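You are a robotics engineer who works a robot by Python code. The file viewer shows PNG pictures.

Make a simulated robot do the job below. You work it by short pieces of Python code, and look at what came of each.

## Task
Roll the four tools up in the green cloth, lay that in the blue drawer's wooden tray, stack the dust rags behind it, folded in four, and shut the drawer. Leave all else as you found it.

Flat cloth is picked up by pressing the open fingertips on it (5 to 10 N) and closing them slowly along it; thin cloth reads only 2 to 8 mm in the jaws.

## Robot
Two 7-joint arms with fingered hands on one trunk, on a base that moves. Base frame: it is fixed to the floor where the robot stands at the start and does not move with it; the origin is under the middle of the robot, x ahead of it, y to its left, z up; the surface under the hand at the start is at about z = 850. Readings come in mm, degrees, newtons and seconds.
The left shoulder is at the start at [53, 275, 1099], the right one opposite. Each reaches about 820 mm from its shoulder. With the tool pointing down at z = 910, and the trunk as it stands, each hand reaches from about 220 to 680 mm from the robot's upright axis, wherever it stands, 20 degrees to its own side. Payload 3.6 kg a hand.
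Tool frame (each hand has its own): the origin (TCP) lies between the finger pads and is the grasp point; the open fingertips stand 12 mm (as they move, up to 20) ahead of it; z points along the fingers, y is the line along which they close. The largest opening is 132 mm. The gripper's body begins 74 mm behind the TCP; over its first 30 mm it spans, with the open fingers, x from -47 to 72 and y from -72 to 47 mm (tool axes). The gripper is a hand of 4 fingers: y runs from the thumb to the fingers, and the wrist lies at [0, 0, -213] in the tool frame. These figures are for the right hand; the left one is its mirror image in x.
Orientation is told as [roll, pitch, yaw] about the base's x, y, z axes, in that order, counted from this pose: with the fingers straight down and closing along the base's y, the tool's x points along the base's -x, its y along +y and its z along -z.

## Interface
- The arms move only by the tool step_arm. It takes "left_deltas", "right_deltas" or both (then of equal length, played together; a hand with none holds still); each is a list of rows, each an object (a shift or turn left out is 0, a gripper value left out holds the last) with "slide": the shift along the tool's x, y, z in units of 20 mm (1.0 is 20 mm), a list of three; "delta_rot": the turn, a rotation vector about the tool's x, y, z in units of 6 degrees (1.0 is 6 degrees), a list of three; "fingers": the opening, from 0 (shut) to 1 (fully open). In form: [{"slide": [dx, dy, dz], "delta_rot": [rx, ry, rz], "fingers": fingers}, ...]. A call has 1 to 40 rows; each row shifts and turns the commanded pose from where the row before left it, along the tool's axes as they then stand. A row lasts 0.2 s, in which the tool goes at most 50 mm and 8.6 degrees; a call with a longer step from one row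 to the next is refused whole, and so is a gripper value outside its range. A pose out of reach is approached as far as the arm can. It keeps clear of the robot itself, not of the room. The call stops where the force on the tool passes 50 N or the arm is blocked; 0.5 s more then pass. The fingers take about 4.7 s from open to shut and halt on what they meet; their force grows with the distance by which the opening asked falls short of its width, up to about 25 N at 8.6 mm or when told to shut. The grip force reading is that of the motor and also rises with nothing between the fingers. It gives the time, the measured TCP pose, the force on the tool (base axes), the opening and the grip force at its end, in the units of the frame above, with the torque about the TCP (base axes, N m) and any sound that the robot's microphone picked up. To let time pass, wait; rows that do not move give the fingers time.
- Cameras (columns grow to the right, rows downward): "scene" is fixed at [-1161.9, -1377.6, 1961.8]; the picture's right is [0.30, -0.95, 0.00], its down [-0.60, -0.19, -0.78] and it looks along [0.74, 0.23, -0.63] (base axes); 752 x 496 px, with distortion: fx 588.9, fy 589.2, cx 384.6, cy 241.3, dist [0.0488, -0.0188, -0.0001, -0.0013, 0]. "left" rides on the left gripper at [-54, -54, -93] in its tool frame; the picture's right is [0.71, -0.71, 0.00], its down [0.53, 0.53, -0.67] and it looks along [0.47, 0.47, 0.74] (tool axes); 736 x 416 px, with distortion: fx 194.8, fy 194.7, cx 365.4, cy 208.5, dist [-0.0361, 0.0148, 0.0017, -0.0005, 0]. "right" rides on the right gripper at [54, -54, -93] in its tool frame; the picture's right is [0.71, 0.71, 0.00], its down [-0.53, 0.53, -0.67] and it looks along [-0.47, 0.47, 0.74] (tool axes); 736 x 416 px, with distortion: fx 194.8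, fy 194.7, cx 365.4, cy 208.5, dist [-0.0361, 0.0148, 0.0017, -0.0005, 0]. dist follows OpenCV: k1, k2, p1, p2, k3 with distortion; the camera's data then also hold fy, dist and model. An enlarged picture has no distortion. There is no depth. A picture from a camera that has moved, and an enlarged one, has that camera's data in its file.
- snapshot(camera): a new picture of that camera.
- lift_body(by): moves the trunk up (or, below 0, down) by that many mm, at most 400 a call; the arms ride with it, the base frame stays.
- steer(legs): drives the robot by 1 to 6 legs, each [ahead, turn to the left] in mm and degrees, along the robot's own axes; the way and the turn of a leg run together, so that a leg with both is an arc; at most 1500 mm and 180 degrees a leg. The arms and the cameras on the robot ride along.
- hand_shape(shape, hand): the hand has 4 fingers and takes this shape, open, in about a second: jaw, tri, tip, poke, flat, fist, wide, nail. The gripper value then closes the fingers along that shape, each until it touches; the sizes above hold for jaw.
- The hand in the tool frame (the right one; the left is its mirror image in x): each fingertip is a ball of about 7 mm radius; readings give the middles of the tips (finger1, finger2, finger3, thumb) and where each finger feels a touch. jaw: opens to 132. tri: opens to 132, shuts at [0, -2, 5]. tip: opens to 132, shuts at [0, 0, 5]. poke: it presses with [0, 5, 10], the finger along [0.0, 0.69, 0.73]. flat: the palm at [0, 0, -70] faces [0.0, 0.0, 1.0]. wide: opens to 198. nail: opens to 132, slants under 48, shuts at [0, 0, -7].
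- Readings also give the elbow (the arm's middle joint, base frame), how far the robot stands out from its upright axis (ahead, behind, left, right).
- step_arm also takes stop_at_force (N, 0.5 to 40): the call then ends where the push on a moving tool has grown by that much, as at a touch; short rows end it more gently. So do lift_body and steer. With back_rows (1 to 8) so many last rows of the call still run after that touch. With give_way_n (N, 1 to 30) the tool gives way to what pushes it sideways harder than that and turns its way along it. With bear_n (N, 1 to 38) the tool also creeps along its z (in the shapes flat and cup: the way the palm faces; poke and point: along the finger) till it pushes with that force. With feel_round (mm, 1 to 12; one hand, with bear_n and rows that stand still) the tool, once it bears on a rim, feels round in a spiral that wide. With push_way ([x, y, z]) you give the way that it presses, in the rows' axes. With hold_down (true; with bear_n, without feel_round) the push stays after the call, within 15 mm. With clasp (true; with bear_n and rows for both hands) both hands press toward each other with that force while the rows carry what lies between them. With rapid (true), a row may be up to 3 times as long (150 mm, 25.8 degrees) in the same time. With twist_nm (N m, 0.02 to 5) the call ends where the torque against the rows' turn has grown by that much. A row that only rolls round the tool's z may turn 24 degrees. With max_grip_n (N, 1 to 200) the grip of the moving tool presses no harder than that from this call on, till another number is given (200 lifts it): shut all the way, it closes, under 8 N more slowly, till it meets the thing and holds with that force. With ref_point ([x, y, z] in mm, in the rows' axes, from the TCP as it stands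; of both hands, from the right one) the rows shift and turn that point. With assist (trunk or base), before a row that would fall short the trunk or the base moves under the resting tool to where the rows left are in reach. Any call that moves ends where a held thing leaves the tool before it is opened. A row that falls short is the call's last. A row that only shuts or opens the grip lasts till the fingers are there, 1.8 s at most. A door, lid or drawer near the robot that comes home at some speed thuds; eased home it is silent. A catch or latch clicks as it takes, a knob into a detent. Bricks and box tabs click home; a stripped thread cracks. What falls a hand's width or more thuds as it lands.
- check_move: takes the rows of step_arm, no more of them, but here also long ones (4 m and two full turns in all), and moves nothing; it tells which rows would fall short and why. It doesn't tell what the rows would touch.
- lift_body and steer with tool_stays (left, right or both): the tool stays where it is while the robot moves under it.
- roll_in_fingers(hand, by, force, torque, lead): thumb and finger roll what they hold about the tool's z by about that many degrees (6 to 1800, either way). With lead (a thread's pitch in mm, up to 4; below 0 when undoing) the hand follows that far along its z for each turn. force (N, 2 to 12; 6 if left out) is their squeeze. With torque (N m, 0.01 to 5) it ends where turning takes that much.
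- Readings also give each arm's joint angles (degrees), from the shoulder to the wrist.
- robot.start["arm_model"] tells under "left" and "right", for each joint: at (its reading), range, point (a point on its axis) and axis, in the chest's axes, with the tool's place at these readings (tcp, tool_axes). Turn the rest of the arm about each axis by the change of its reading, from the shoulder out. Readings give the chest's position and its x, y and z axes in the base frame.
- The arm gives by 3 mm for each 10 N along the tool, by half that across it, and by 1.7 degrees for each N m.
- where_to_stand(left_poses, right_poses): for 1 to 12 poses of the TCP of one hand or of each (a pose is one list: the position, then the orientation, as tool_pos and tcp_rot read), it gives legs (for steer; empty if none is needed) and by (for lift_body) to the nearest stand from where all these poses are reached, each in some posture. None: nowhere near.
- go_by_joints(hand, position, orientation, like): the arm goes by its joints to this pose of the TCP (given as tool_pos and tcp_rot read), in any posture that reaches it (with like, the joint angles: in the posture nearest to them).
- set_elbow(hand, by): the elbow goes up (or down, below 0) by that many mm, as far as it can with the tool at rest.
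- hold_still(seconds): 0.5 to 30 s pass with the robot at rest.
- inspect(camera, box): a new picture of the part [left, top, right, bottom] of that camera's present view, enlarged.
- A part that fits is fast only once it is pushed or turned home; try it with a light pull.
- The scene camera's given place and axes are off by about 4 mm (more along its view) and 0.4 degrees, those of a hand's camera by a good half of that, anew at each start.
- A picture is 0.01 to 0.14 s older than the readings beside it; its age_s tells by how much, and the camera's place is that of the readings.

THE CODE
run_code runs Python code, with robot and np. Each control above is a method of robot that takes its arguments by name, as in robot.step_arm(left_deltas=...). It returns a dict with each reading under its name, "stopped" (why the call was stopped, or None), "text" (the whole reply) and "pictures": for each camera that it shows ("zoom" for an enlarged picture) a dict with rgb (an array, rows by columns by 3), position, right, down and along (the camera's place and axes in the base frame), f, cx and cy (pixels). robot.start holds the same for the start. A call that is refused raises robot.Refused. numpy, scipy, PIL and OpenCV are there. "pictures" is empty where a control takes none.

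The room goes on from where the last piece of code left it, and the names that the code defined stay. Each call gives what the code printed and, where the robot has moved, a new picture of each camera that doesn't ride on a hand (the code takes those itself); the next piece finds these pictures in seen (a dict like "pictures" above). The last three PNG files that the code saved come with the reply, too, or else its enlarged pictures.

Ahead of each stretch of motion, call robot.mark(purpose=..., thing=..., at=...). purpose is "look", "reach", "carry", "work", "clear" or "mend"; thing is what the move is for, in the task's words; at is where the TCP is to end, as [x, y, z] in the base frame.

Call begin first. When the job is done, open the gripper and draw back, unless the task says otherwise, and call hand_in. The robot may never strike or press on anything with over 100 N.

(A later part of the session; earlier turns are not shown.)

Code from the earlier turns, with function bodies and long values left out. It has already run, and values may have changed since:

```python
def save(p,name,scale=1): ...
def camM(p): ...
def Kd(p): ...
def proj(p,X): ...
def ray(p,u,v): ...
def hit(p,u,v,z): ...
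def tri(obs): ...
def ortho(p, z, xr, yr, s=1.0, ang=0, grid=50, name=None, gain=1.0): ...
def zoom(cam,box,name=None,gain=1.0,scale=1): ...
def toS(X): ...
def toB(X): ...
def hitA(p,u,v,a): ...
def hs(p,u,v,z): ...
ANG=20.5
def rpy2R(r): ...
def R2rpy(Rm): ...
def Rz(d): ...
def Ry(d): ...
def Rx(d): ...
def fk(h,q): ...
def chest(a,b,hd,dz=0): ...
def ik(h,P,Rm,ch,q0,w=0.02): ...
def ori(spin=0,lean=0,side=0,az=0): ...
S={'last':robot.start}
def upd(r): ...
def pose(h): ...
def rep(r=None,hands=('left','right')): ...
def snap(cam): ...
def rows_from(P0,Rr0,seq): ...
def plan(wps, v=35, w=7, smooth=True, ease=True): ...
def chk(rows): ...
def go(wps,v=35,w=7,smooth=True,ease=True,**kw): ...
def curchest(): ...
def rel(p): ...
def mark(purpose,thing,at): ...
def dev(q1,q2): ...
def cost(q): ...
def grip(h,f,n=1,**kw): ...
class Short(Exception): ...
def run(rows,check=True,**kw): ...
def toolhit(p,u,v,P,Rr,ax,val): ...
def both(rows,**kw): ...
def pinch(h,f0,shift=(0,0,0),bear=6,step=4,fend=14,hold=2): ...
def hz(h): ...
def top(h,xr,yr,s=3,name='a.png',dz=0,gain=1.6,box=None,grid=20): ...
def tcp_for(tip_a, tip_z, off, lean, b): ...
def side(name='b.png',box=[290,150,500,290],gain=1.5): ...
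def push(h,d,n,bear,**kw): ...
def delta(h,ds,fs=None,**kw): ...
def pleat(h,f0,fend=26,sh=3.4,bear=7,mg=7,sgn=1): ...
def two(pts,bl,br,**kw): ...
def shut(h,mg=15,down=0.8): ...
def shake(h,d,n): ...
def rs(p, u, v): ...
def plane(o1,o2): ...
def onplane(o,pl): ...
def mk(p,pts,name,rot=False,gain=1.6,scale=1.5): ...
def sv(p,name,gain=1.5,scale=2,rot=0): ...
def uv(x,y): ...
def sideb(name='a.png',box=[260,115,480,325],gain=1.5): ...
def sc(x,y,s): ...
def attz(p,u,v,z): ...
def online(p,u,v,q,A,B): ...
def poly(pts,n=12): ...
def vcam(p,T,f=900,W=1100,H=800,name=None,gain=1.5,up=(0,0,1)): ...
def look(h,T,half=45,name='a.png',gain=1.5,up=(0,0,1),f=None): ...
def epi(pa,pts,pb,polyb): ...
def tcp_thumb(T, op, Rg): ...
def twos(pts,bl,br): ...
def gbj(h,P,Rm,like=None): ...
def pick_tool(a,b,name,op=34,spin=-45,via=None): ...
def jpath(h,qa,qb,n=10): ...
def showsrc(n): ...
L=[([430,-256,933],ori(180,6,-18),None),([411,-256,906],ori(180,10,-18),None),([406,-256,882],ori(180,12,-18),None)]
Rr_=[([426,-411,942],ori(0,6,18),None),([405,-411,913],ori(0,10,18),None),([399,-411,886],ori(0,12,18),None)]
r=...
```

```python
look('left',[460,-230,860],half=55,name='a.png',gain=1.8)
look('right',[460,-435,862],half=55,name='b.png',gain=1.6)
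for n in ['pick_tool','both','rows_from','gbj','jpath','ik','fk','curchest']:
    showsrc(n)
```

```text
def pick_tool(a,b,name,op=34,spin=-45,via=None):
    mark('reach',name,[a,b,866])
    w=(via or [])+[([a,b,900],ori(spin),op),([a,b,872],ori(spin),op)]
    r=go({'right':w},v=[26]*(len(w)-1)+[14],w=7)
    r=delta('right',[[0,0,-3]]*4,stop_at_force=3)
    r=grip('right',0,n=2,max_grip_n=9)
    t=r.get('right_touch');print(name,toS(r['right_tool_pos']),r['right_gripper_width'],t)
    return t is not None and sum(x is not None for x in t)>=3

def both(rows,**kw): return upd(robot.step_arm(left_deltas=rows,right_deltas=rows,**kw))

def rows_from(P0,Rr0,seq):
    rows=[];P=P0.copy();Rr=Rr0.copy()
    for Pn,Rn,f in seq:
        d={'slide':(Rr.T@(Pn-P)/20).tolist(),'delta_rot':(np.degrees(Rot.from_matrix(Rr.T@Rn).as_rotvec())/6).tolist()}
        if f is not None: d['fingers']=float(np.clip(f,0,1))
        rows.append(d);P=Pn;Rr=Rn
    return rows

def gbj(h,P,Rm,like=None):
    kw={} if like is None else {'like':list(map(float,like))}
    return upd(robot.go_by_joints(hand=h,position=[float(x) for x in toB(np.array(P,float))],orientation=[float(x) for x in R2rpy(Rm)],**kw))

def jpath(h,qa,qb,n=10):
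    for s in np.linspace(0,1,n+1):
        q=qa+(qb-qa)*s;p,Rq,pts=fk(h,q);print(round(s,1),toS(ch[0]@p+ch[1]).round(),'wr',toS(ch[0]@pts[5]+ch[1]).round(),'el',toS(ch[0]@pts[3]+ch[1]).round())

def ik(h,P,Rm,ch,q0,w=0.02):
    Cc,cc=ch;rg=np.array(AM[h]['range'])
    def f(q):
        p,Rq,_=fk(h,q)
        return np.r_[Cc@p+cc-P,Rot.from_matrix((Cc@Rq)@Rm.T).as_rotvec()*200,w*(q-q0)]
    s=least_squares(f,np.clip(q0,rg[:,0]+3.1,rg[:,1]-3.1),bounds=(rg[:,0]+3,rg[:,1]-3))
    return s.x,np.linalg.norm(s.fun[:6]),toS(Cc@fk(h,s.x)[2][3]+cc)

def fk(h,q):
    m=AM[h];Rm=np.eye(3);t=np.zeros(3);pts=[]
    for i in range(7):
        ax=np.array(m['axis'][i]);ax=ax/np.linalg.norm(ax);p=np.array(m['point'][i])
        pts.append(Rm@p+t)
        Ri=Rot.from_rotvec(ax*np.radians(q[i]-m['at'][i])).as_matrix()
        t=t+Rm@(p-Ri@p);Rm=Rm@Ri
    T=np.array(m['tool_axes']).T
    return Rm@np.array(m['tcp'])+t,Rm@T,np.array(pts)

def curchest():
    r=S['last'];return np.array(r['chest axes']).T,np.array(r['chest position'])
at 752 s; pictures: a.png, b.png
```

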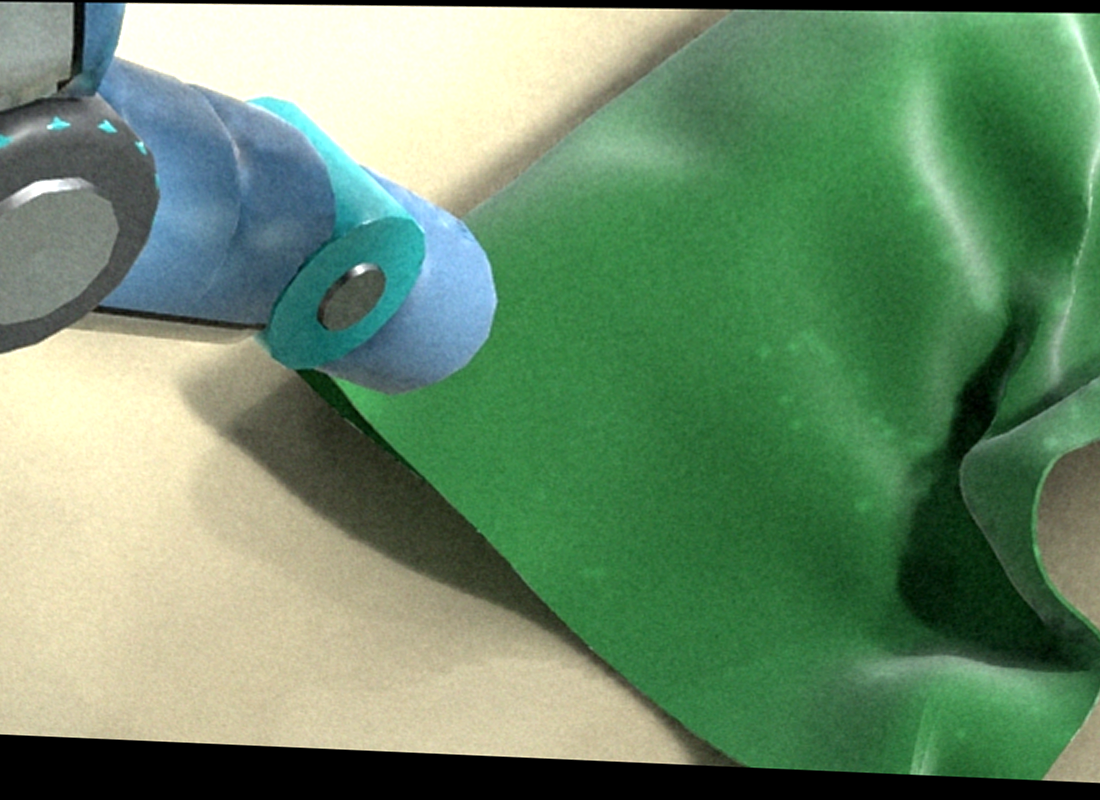

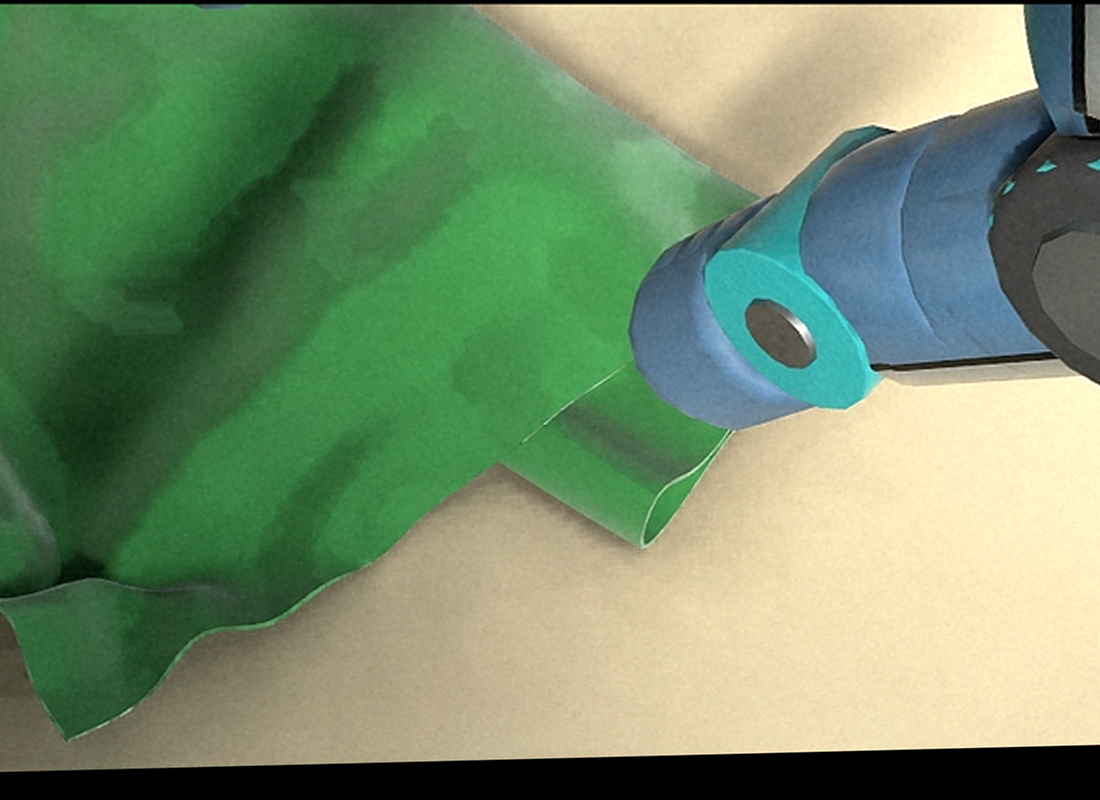

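```python
r=S['last']
print({k:r[k] for k in r if 'base' in k or 'stand' in k or 'chest' in k})
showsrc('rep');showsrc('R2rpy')
def P6(P,Rm): return [float(x) for x in toB(np.array(P,float))]+[float(x) for x in R2rpy(Rm)]
lp=[P6([a,208,z],ori(135,0,-10)) for a,z in [(165,860),(160,765),(120,750)]]
rp=[P6([a,-3,z],ori(45,0,15)) for a,z in [(165,860),(160,765),(120,750)]]
w=robot.where_to_stand(left_poses=lp,right_poses=rp);print(w['text'])
```

```text
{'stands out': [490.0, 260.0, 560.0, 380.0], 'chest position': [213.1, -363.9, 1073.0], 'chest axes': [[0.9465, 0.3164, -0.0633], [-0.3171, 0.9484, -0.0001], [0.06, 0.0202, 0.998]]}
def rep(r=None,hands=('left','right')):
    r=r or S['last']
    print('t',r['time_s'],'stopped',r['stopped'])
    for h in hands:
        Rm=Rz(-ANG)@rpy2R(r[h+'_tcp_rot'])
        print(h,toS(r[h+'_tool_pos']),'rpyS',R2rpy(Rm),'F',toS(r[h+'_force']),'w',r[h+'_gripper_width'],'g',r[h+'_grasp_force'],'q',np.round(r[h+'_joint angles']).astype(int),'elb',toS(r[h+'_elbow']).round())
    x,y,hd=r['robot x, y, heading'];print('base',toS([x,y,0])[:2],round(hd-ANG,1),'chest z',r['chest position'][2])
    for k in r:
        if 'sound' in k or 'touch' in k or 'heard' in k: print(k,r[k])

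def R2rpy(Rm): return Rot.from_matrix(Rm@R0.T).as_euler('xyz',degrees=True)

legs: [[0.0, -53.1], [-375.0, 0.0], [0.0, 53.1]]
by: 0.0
at 752 s; pictures: scene
```

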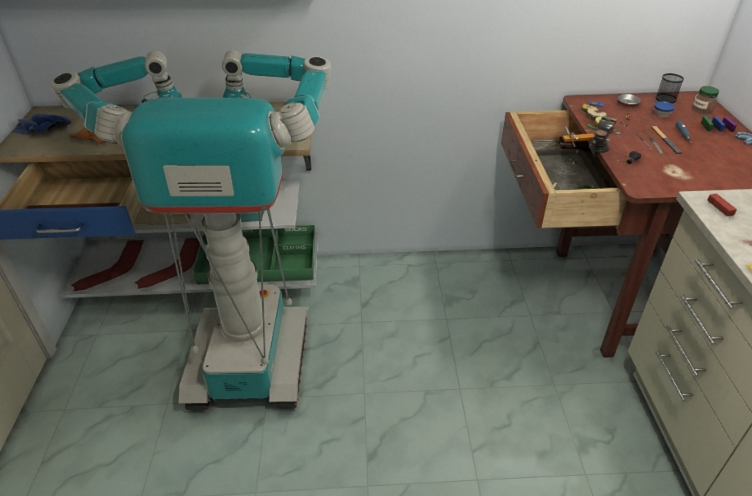

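```python
def chest_at(a,b,hd,dz=0):
    C,c=curchest();x,y,h0=S['last']['robot x, y, heading']
    Rd=Rz(hd+ANG-h0);p=toB(np.array([a,b,0.]))
    return Rd@C, p+Rd@(c-np.array([x,y,0]))+np.array([0,0,dz])
qL=np.array(S['last']['left_joint angles'],float);qR=np.array(S['last']['right_joint angles'],float)
for (a,b,hd) in [(10,-417,60),(10,-417,70),(-30,-417,65),(-60,-417,60),(0,-370,60),(-40,-340,55),(-60,-320,45),(-100,-300,40)]:
    ch=chest_at(a,b,hd);print('base',a,b,hd)
    for h,P,Rm,q0 in [('left',[120,208,750],ori(135,10,15),qL),('left',[160,208,860],ori(135,10,15),qL),('right',[120,-3,754],ori(45,0,20),qR),('right',[160,-3,860],ori(45,0,20),qR)]:
        q,e,el=ik(h,toB(np.array(P,float)),Rm,ch,q0);print('  ',h,q.round(),round(e,1),el.round())
```

```text
base 10 -417 60
   left [  75.   45.  -81.   80.   70.  -62. -140.] 0.0 [-185.   80. 1035.]
   left [  83.   43.  -73.   78.   76.  -75. -143.] 0.0 [-157.   81. 1079.]
   right [ 81.   7. -83.  87.  56. -74.  25.] 0.0 [ 368. -217. 1004.]
   right [ 90.  18. -75.  96.  68. -80.  22.] 0.0 [ 410. -222. 1069.]
base 10 -417 70
   left [  79.   27.  -80.   62.   73.  -62. -152.] 0.0 [-169.   31. 1024.]
   left [  89.   25.  -74.   58.   78.  -73. -154.] 0.0 [-138.   30. 1076.]
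   right [ 76.  18. -81.  98.  53. -79.  33.] 0.0 [ 389. -176.  995.]
   right [ 85.  29. -73. 107.  66. -85.  31.] 0.0 [ 430. -179. 1063.]
base -30 -417 65
   left [  79.   29.  -80.   62.   73.  -62. -148.] 0.0 [-176.   47. 1025.]
   left [  89.   26.  -74.   57.   77.  -73. -151.] 0.0 [-144.   43. 1077.]
   right [ 77.  19. -81.  96.  54. -76.  26.] 0.0 [ 372. -210.  999.]
   right [ 85.  29. -73. 104.  67. -82.  23.] 0.0 [ 412. -218. 1065.]
base -60 -417 60
   left [  78.   32.  -80.   64.   72.  -63. -144.] 0.0 [-182.   65. 1026.]
   left [  88.   29.  -74.   59.   77.  -74. -148.] 0.0 [-150.   59. 1077.]
   right [ 78.  18. -81.  92.  56. -72.  19.] 0.0 [ 352. -241. 1003.]
   right [ 86.  28. -73. 100.  68. -79.  15.] 0.0 [ 390. -252. 1067.]
base 0 -370 60
   left [  76.   45.  -83.   89.   66.  -64. -130.] 0.0 [-192.  127. 1040.]
   left [  84.   43.  -74.   87.   74.  -76. -133.] 0.0 [-165.  128. 1083.]
   right [ 78.  12. -83. 100.  52. -79.  31.] 0.0 [ 386. -185.  992.]
   right [ 87.  23. -74. 109.  66. -84.  29.] 0.0 [ 426. -190. 1062.]
base -40 -340 55
   left [  76.   46.  -85.   94.   64.  -66. -120.] 0.0 [-191.  173. 1043.]
   left [  85.   44.  -75.   91.   73.  -78. -125.] 0.0 [-165.  172. 1086.]
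   right [ 76.  16. -83. 105.  51. -79.  27.] 0.0 [ 379. -201.  988.]
   right [ 85.  26. -73. 113.  66. -83.  24.] 0.0 [ 416. -210. 1060.]
base -60 -320 45
   left [  72.   57.  -84.  107.   60.  -69. -108.] 0.0 [-180.  226. 1049.]
   left [  80.   55.  -73.  104.   72.  -81. -114.] 0.0 [-156.  225. 1088.]
   right [ 78.  12. -84. 102.  53. -75.  19.] 0.0 [ 357. -238.  993.]
   right [ 87.  21. -74. 108.  67. -80.  15.] 0.0 [ 392. -249. 1062.]
base -100 -300 40
   left [  72.   56.  -84.  107.   60.  -71. -103.] 0.0 [-171.  254. 1048.]
   left [  81.   55.  -74.  104.   71.  -82. -109.] 0.0 [-148.  251. 1088.]
   right [ 77.  15. -83. 103.  55. -72.  13.] 0.0 [ 335. -266.  994.]
   right [ 87.  24. -74. 108.  69. -78.   8.] 0.0 [ 365. -280. 1062.]
at 752 s; pictures: none, as the robot has not moved
```

```python
mark('reach','green cloth roll',[477,-475,885])
upd(robot.hand_shape(shape='jaw',hand='left'));upd(robot.hand_shape(shape='jaw',hand='right'))
r=go({'left':[([458,-220,930],ori(157,0,-2),82),([468,-215,918],ori(135,0,0),82)],'right':[([462,-462,925],ori(22,1,3),94),([477,-475,892],ori(45,0,0),94)]},v=22,w=7)
rep()
top('left',(400,560),(-340,-120),s=4,name='a.png',dz=8,gain=1.8)
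top('right',(400,560),(-560,-340),s=4,name='b.png',dz=6)
for h in ('left','right'):
    P,Rr=pose(h);print([toS(P+Rr@np.array(t)).round(1) for t in S['last'][h+'_fingertips']])
look('right',[477,-450,860],half=55,name='c.png',gain=1.6)
```

```text
t 755.6 stopped None
left [ 468.  -214.6  917.4] rpyS [ -0.1  -0.3 134.8] F [ 2.3 -0.5  0.3] w 81.4 g 0.0 q [  75   60  -55  118   93 -100  -60] elb [ 370.   52. 1082.]
right [ 477.3 -474.9  892.3] rpyS [ 0.   0.1 45.1] F [-0.6  0.6  1.1] w 92.9 g 0.1 q [ 90  33 -70  99  91 -92 -53] elb [ 409. -756. 1097.]
base [  55.5 -417.3] -2.1 chest z 1073.3
[array([ 435.1, -180.7,  912.5]), array([ 434.1, -248.1,  913.1]), array([ 501.3, -248.8,  912.4]), array([ 501. , -181.9,  912.9])]
[array([ 440.2, -512.1,  888.1]), array([ 439.9, -438.4,  886.3]), array([ 514.8, -437.4,  886.1]), array([ 515.5, -513.1,  886.2])]
at 756 s; pictures: scene, a.png, b.png, c.png
```

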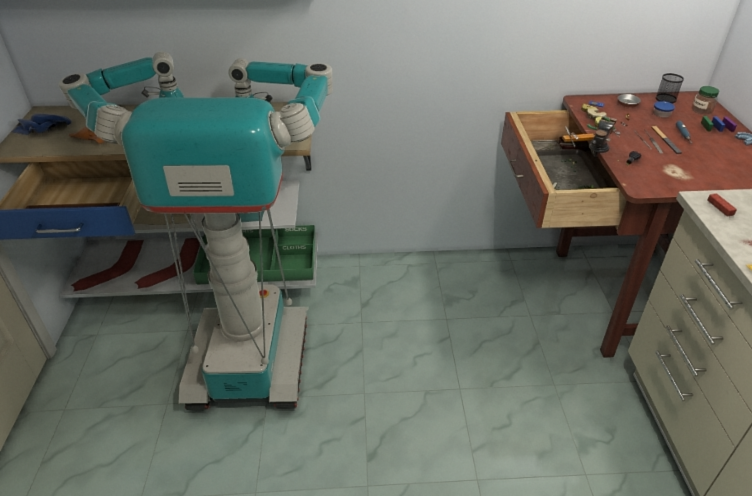

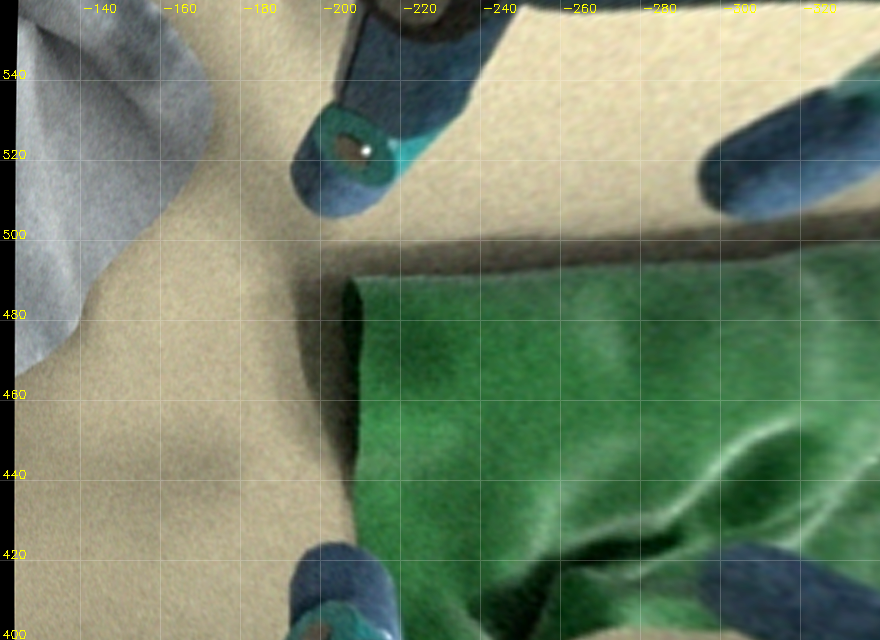

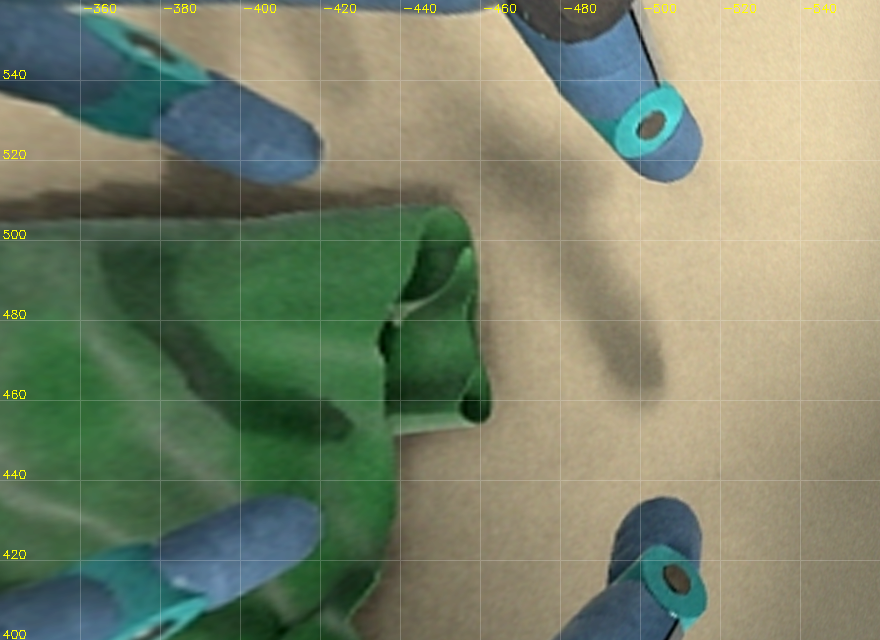

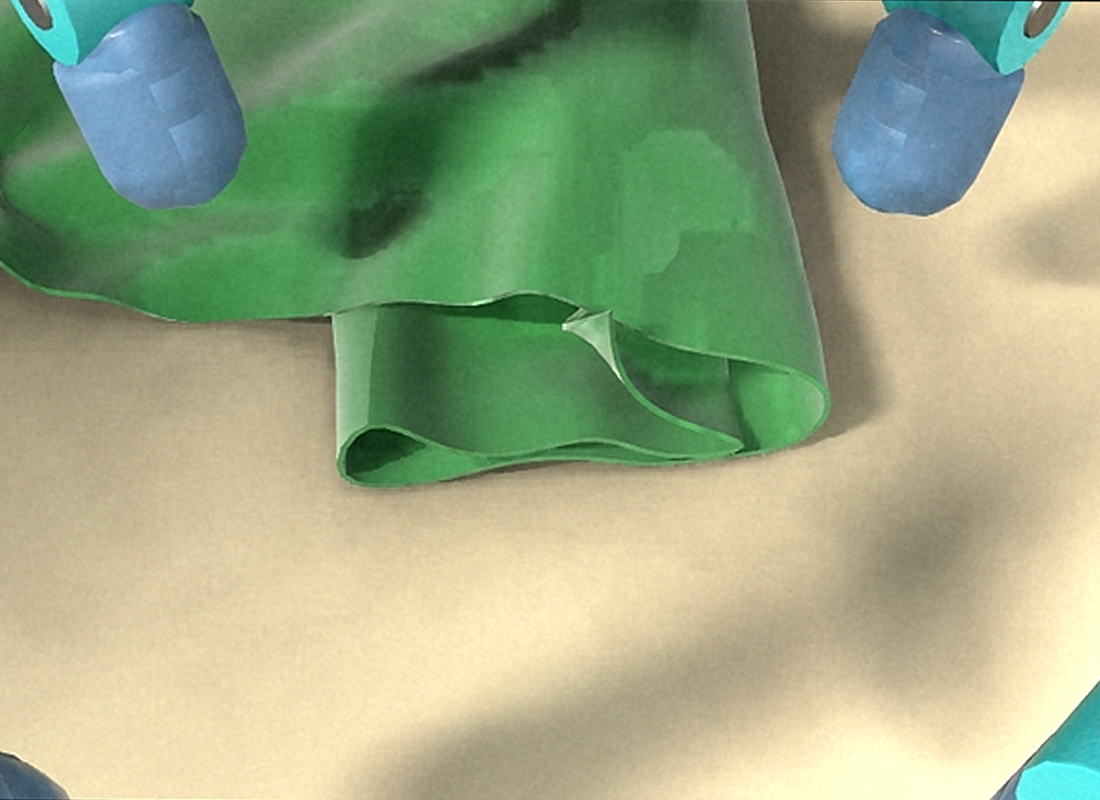

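```python
def gather(h,op0,sb,opend=19,bear=7,mg=7):
    P,Rr=pose(h);fs=list(np.arange(op0-5,opend-0.1,-5))
    d=(Rr.T@toB(np.array([0,sb*1.77,0.]))/20).tolist()
    rows=[{}]*2+[{'slide':d,'fingers':float(f/132)} for f in fs]
    return upd(robot.step_arm(**{h+'_deltas':rows},bear_n=bear,max_grip_n=mg))
def tips(h):
    t=np.array(S['last'][h+'_fingertips']);print(h,'tips',t.round(1).tolist(),'w',S['last'][h+'_gripper_width'],'g',S['last'][h+'_grasp_force'],S['last'].get(h+'_touch'))
mark('reach','green cloth roll, right end',[480,-443,864])
r=go({'right':[([480,-475,871],None,None)]},v=12)
r=delta('right',[[0,0,-3]]*3,stop_at_force=2.5);rep(hands=('right',))
r=gather('right',94,+1);rep(hands=('right',));tips('right')
look('right',[480,-440,860],half=55,name='a.png',gain=1.6)
```

```text
t 757.8 stopped stopped in row 3 (right hand): the force on the tool changed by as much as was asked; the commanded pose now lies on the row's line, as far along as the tool got
right [ 479.7 -474.1  866.5] rpyS [ 0.   0.  44.9] F [-0.5  0.4  0.9] w 93.6 g 0.1 q [ 87  32 -72  99  88 -90 -53] elb [ 409. -755. 1082.]
base [  55.5 -417.3] -2.1 chest z 1073.3
t 761.7 stopped None
right [ 479.8 -448.5  862.9] rpyS [-0.2  0.  44.9] F [ 0.1 -0.1  3.6] w 25.9 g 6.9 q [ 88  27 -72  95  88 -90 -52] elb [ 413. -730. 1079.]
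base [  55.5 -417.3] -2.1 chest z 1073.3
right_touch [None, None, None, [-1.9, -14.9, 10.7]]
right tips [[9.8, -0.9, 0.8], [-0.1, 11.2, 1.9], [-11.8, 0.1, 2.2], [-0.1, -15.4, 2.3]] w 25.9 g 6.9 [None, None, None, [-1.9, -14.9, 10.7]]
at 762 s; pictures: scene, a.png
```

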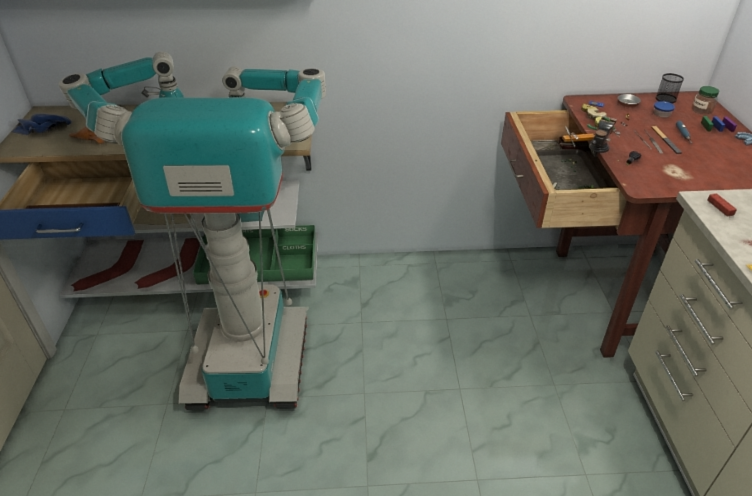

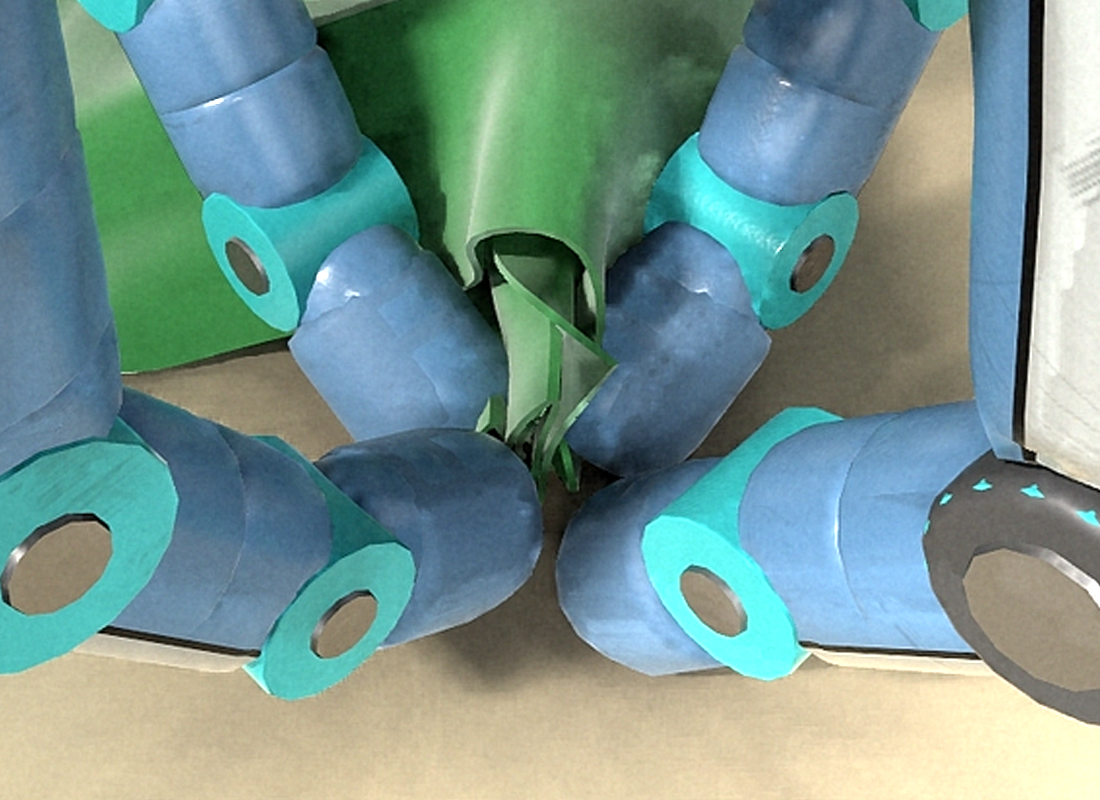

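```python
r=upd(robot.step_arm(right_deltas=[{'fingers':0},{'fingers':0},{}],max_grip_n=15))
rep(hands=('right',));tips('right')
look('right',[480,-440,860],half=40,name='a.png',gain=1.6)
top('left',(380,560),(-460,-120),s=3,name='b.png',dz=8,gain=1.6)
```

```text
t 763.4 stopped None
right [ 478.6 -447.4  863.3] rpyS [-0.  -0.2 44.9] F [0.2 1.2 4.9] w 15.8 g 14.7 q [ 88  27 -72  95  88 -90 -52] elb [ 413. -730. 1079.]
base [  55.5 -417.3] -2.1 chest z 1073.3
right_touch [None, [-1.8, 6.9, 10.0], None, None]
right tips [[5.1, 0.7, 1.1], [0.4, 9.4, 2.8], [-10.1, -0.4, 2.5], [0.1, -6.5, 0.9]] w 15.8 g 14.7 [None, [-1.8, 6.9, 10.0], None, None]
at 763 s; pictures: scene, a.png, b.png
```

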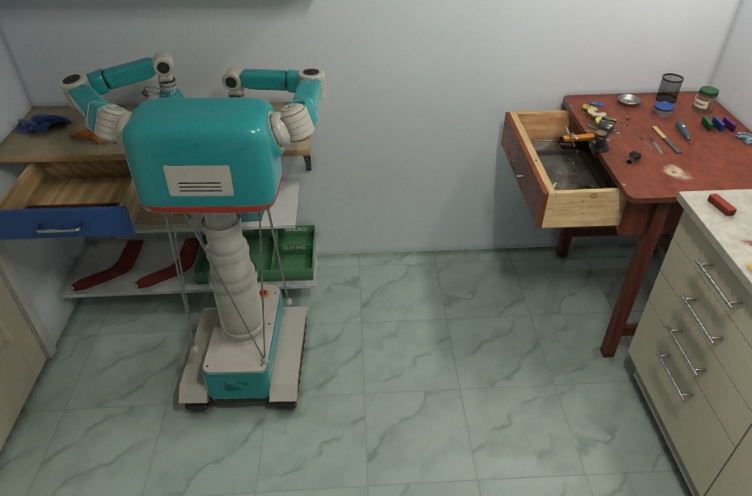

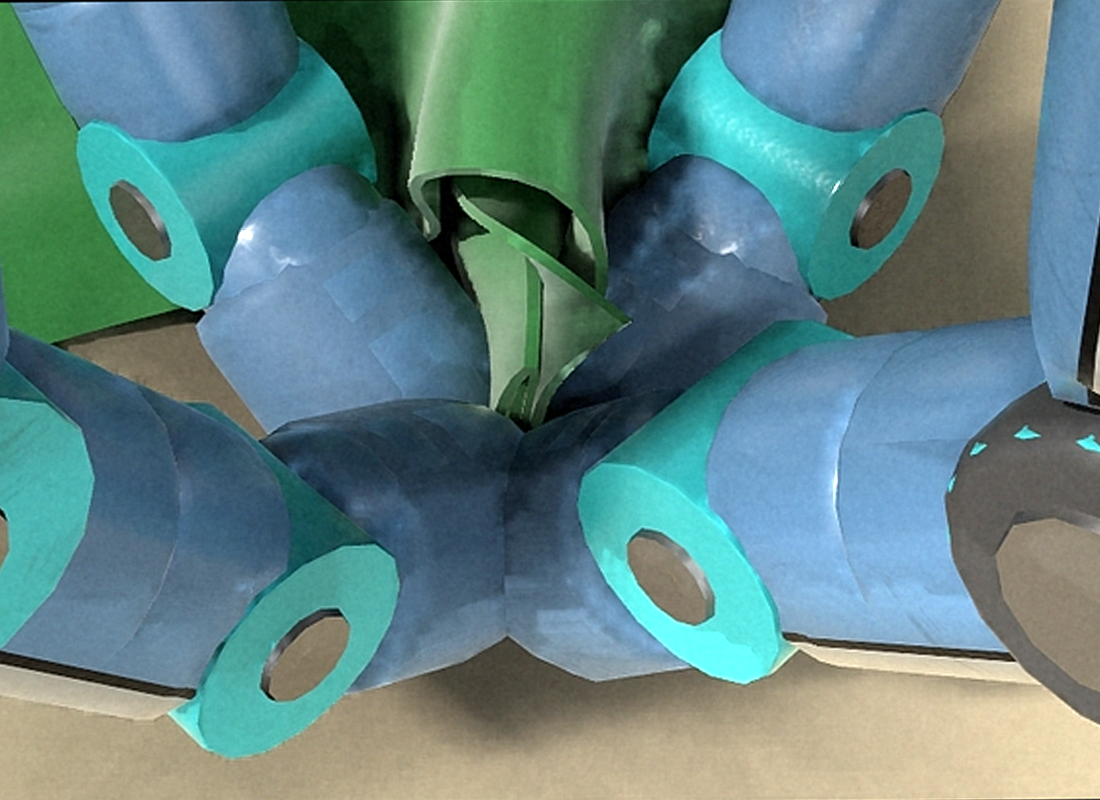

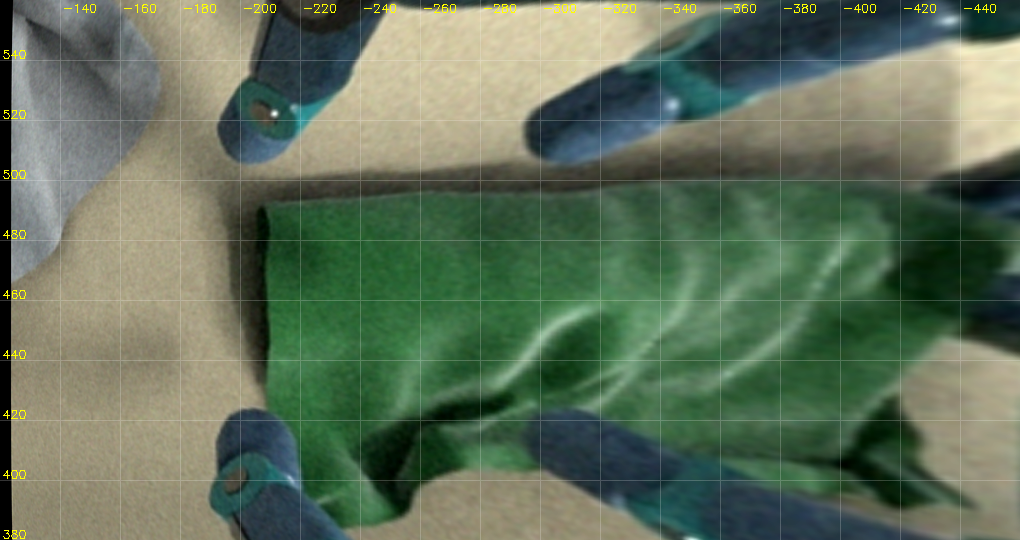

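```python
mark('reach','green cloth roll, left end',[469,-211,886])
r=go({'right':[([479,-452,868],None,None),([478,-466,869],None,None)],'left':[([469,-213,903],None,82),([469,-211,889],None,82)]},v=10)
rep();tips('right')
top('left',(400,560),(-340,-120),s=4,name='a.png',dz=8,gain=1.8)
look('left',[469,-235,858],half=50,name='b.png',gain=1.8)
look('right',[478,-455,864],half=45,name='c.png',gain=1.6)
```

```text
t 764.7 stopped None
left [ 468.7 -211.   888.4] rpyS [  0.   -0.3 134.8] F [ 1.9 -0.4  0.4] w 81.7 g 0.0 q [ 71  60 -56 119  90 -98 -60] elb [ 366.   55. 1067.]
right [ 477.9 -466.3  867.2] rpyS [ 0.  0. 45.] F [-0.6  1.1  0.9] w 15.8 g 15.3 q [ 88  30 -72  98  88 -90 -52] elb [ 411. -748. 1081.]
base [  55.5 -417.3] -2.1 chest z 1073.3
right tips [[5.1, 0.7, 1.1], [0.4, 9.4, 2.8], [-10.1, -0.4, 2.5], [0.1, -6.5, 0.9]] w 15.8 g 15.3 None
at 765 s; pictures: scene, a.png, b.png, c.png
```

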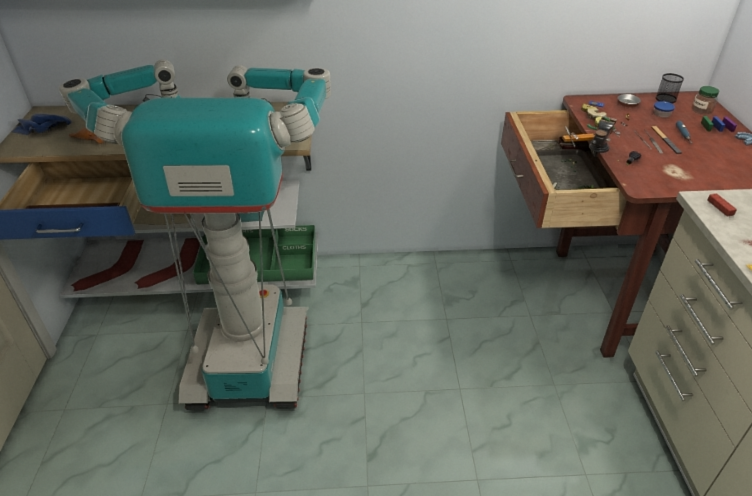

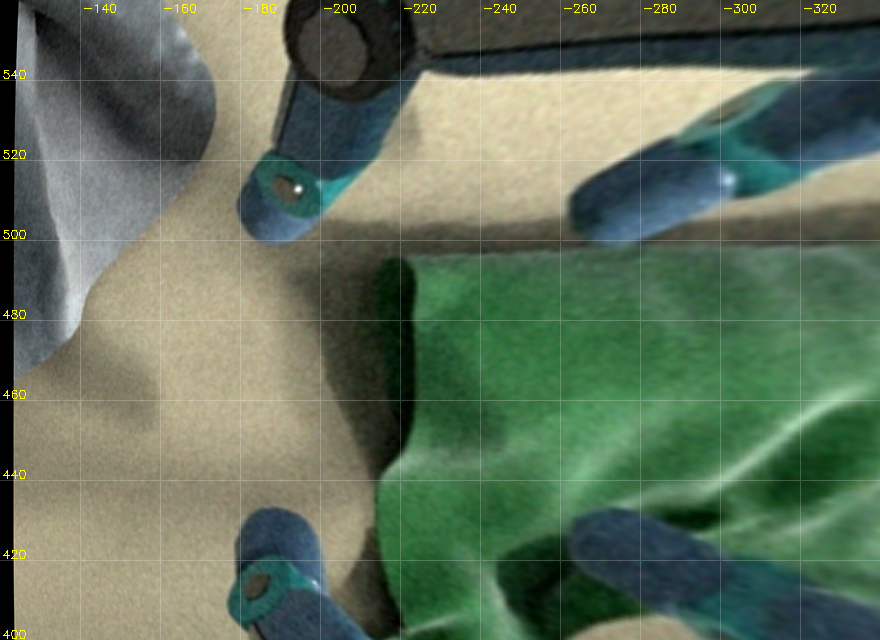

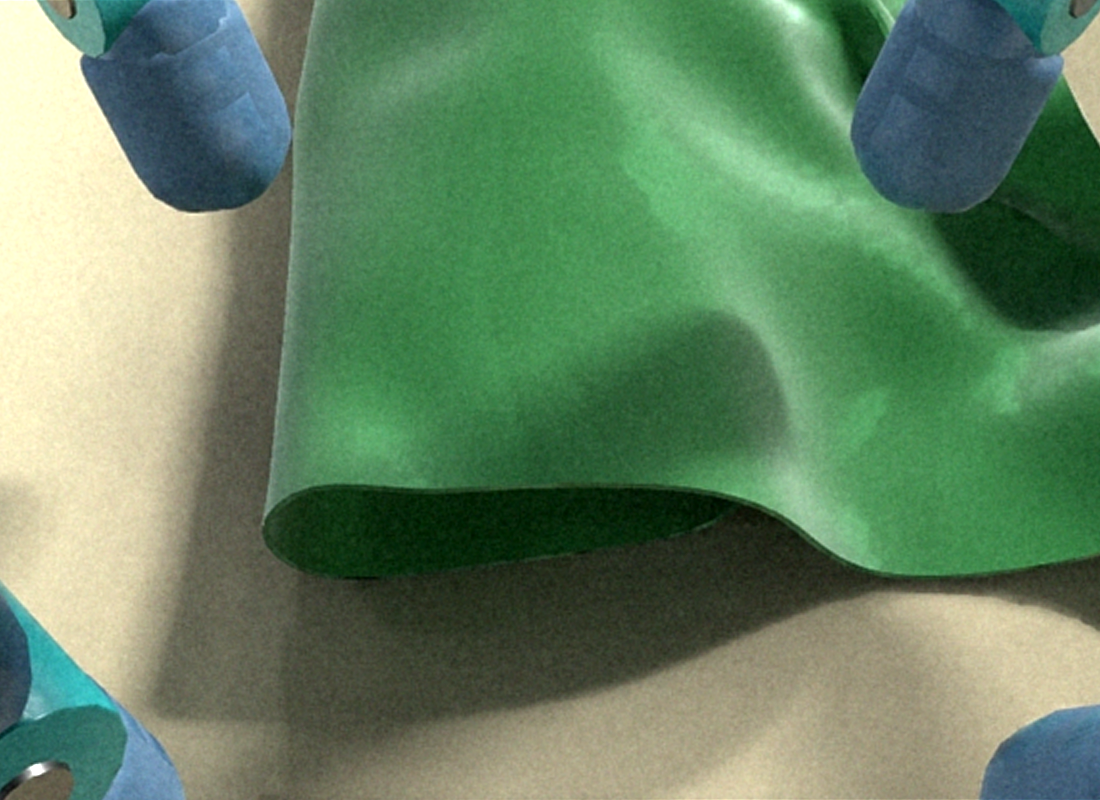

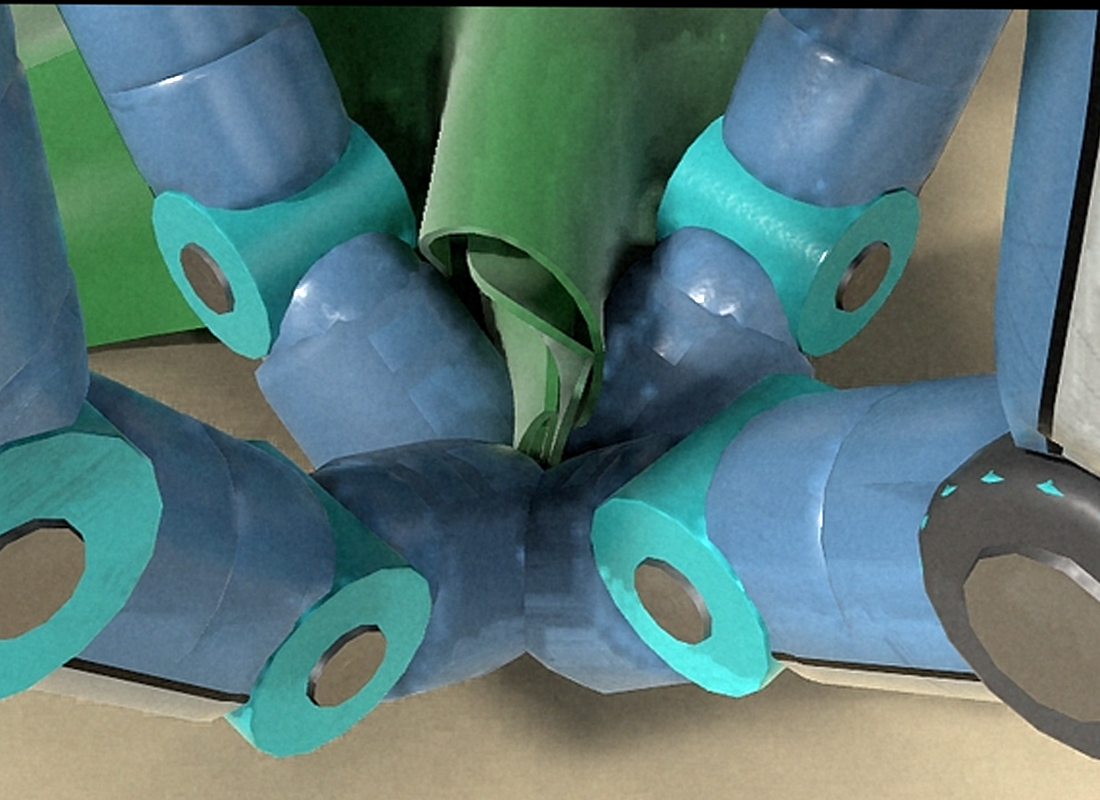

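```python
mark('reach','green cloth roll, left end',[471,-232,860])
r=go({'left':[([471.5,-205.5,880],None,79),([471.5,-205,868],None,79)]},v=12)
r=delta('left',[[0,0,-3]]*3,stop_at_force=2.5);rep(hands=('left',))
r=gather('left',79,-1.1);rep(hands=('left',));tips('left')
r=upd(robot.step_arm(left_deltas=[{'fingers':0},{'fingers':0},{}],max_grip_n=15))
rep();tips('left')
look('left',[471,-238,858],half=45,name='a.png',gain=1.8)
top('left',(380,560),(-460,-120),s=3,name='b.png',dz=8,gain=1.6)
```

```text
t 767.2 stopped stopped in row 3 (left hand): the force on the tool changed by as much as was asked; the commanded pose now lies on the row's line, as far along as the tool got
left [ 471.6 -204.9  860.4] rpyS [  0.   -0.3 134.8] F [ 2.1 -0.4  1.8] w 78.8 g 0.1 q [ 68  60 -58 118  86 -95 -62] elb [ 360.   61. 1053.]
base [  55.5 -417.3] -2.1 chest z 1073.3
left_touch [None, None, [47.1, -1.1, 12.9], None]
t 770.5 stopped None
left [ 472.  -228.1  857.6] rpyS [ -0.2  -0.3 134.9] F [ 2.3 -0.3  2.1] w 25.9 g 6.7 q [ 70  56 -59 117  85 -96 -59] elb [ 373.   42. 1048.]
base [  55.5 -417.3] -2.1 chest z 1073.3
left_touch [None, None, None, [1.1, -15.8, 9.7]]
left tips [[-9.7, -0.2, 0.8], [0.4, 11.7, 0.3], [11.5, -0.2, 1.0], [0.2, -14.8, 1.9]] w 25.9 g 6.7 [None, None, None, [1.1, -15.8, 9.7]]
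t 771.9 stopped None
left [ 472.2 -228.8  857.8] rpyS [ -0.1  -0.3 134.8] F [ 1.  -0.8  2.7] w 19.1 g 14.9 q [ 70  56 -59 117  85 -96 -59] elb [ 374.   42. 1048.]
right [ 477.7 -466.4  866.8] rpyS [ 0.  0. 45.] F [-0.4  1.1  1.1] w 15.8 g 14.9 q [ 88  30 -72  98  88 -90 -52] elb [ 411. -748. 1081.]
base [  55.5 -417.3] -2.1 chest z 1073.3
left tips [[-5.4, -0.1, 0.9], [-0.5, 9.7, 2.3], [9.9, 0.6, 2.0], [-0.9, -9.7, 2.5]] w 19.1 g 14.9 None
at 772 s; pictures: scene, a.png, b.png
```

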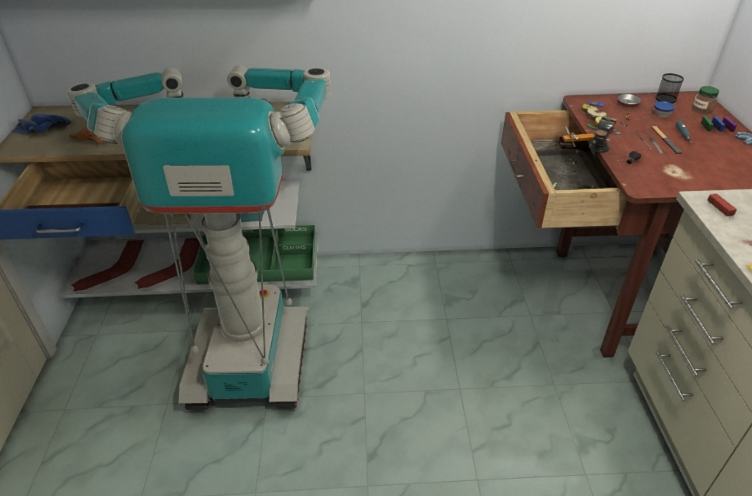

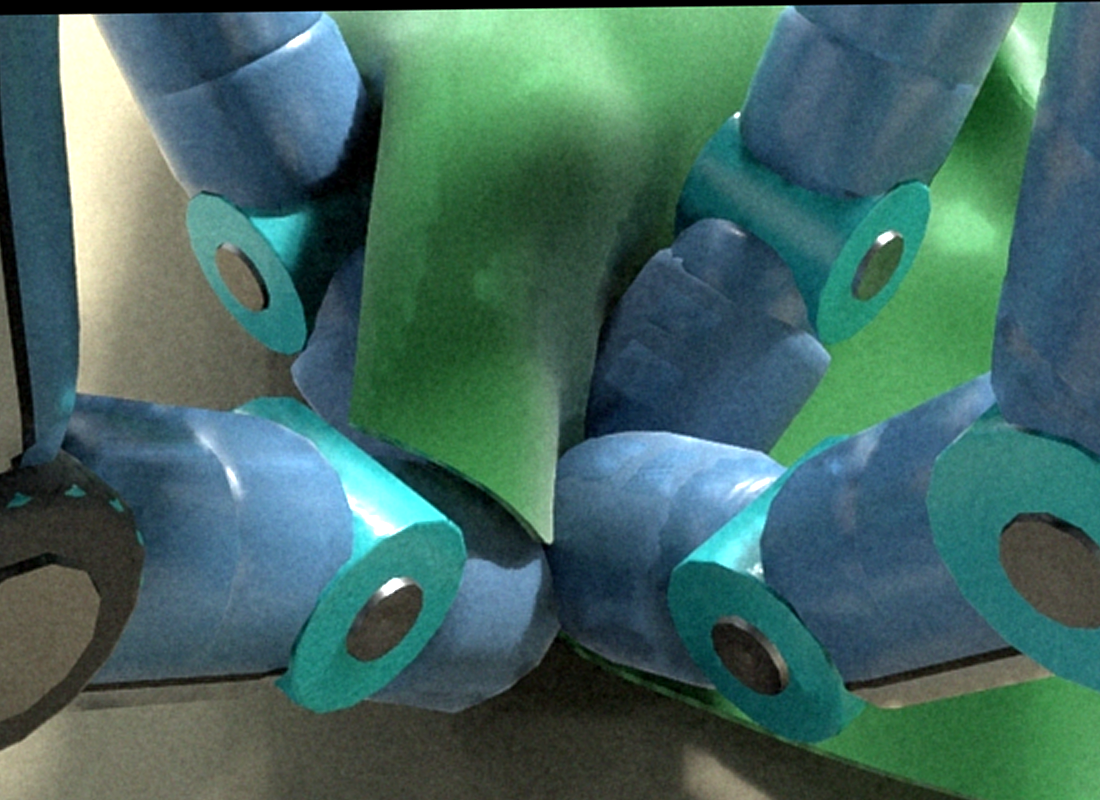

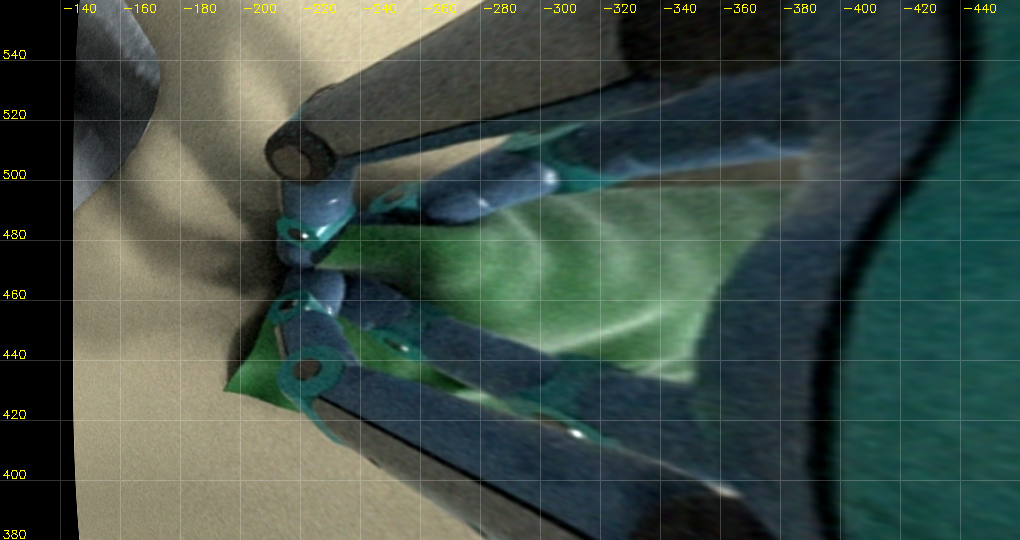

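```python
mark('carry','green cloth roll',[472,-347,900])
r=go({'left':[([472,-232,872],None,None),([472,-235,897],None,None)],'right':[([476,-463,878],None,None),([473,-460,902],None,None)]},v=11)
rep();tips('left');tips('right')
look('left',[472,-280,880],half=70,name='a.png',gain=1.8)
look('right',[473,-420,885],half=70,name='b.png',gain=1.6)
```

```text
t 773.4 stopped None
left [ 471.7 -235.3  896.1] rpyS [ -0.1  -0.3 134.9] F [ 2.  -0.4 -0.1] w 18.0 g 14.7 q [ 74  55 -56 117  90 -99 -58] elb [ 380.   35. 1067.]
right [ 472.6 -459.8  902.1] rpyS [-0.1  0.  45. ] F [-0.2  0.3  0.7] w 15.8 g 15.2 q [ 91  30 -69  98  92 -93 -51] elb [ 412. -742. 1099.]
base [  55.5 -417.3] -2.1 chest z 1073.3
left tips [[-4.2, 0.5, 1.0], [-0.5, 9.7, 2.3], [9.9, 0.6, 2.0], [0.2, -9.2, 2.1]] w 18.0 g 14.7 None
right tips [[5.1, 0.7, 1.1], [0.4, 9.4, 2.8], [-12.0, -0.6, 3.4], [0.1, -6.5, 0.9]] w 15.8 g 15.2 None
at 773 s; pictures: scene, a.png, b.png
```

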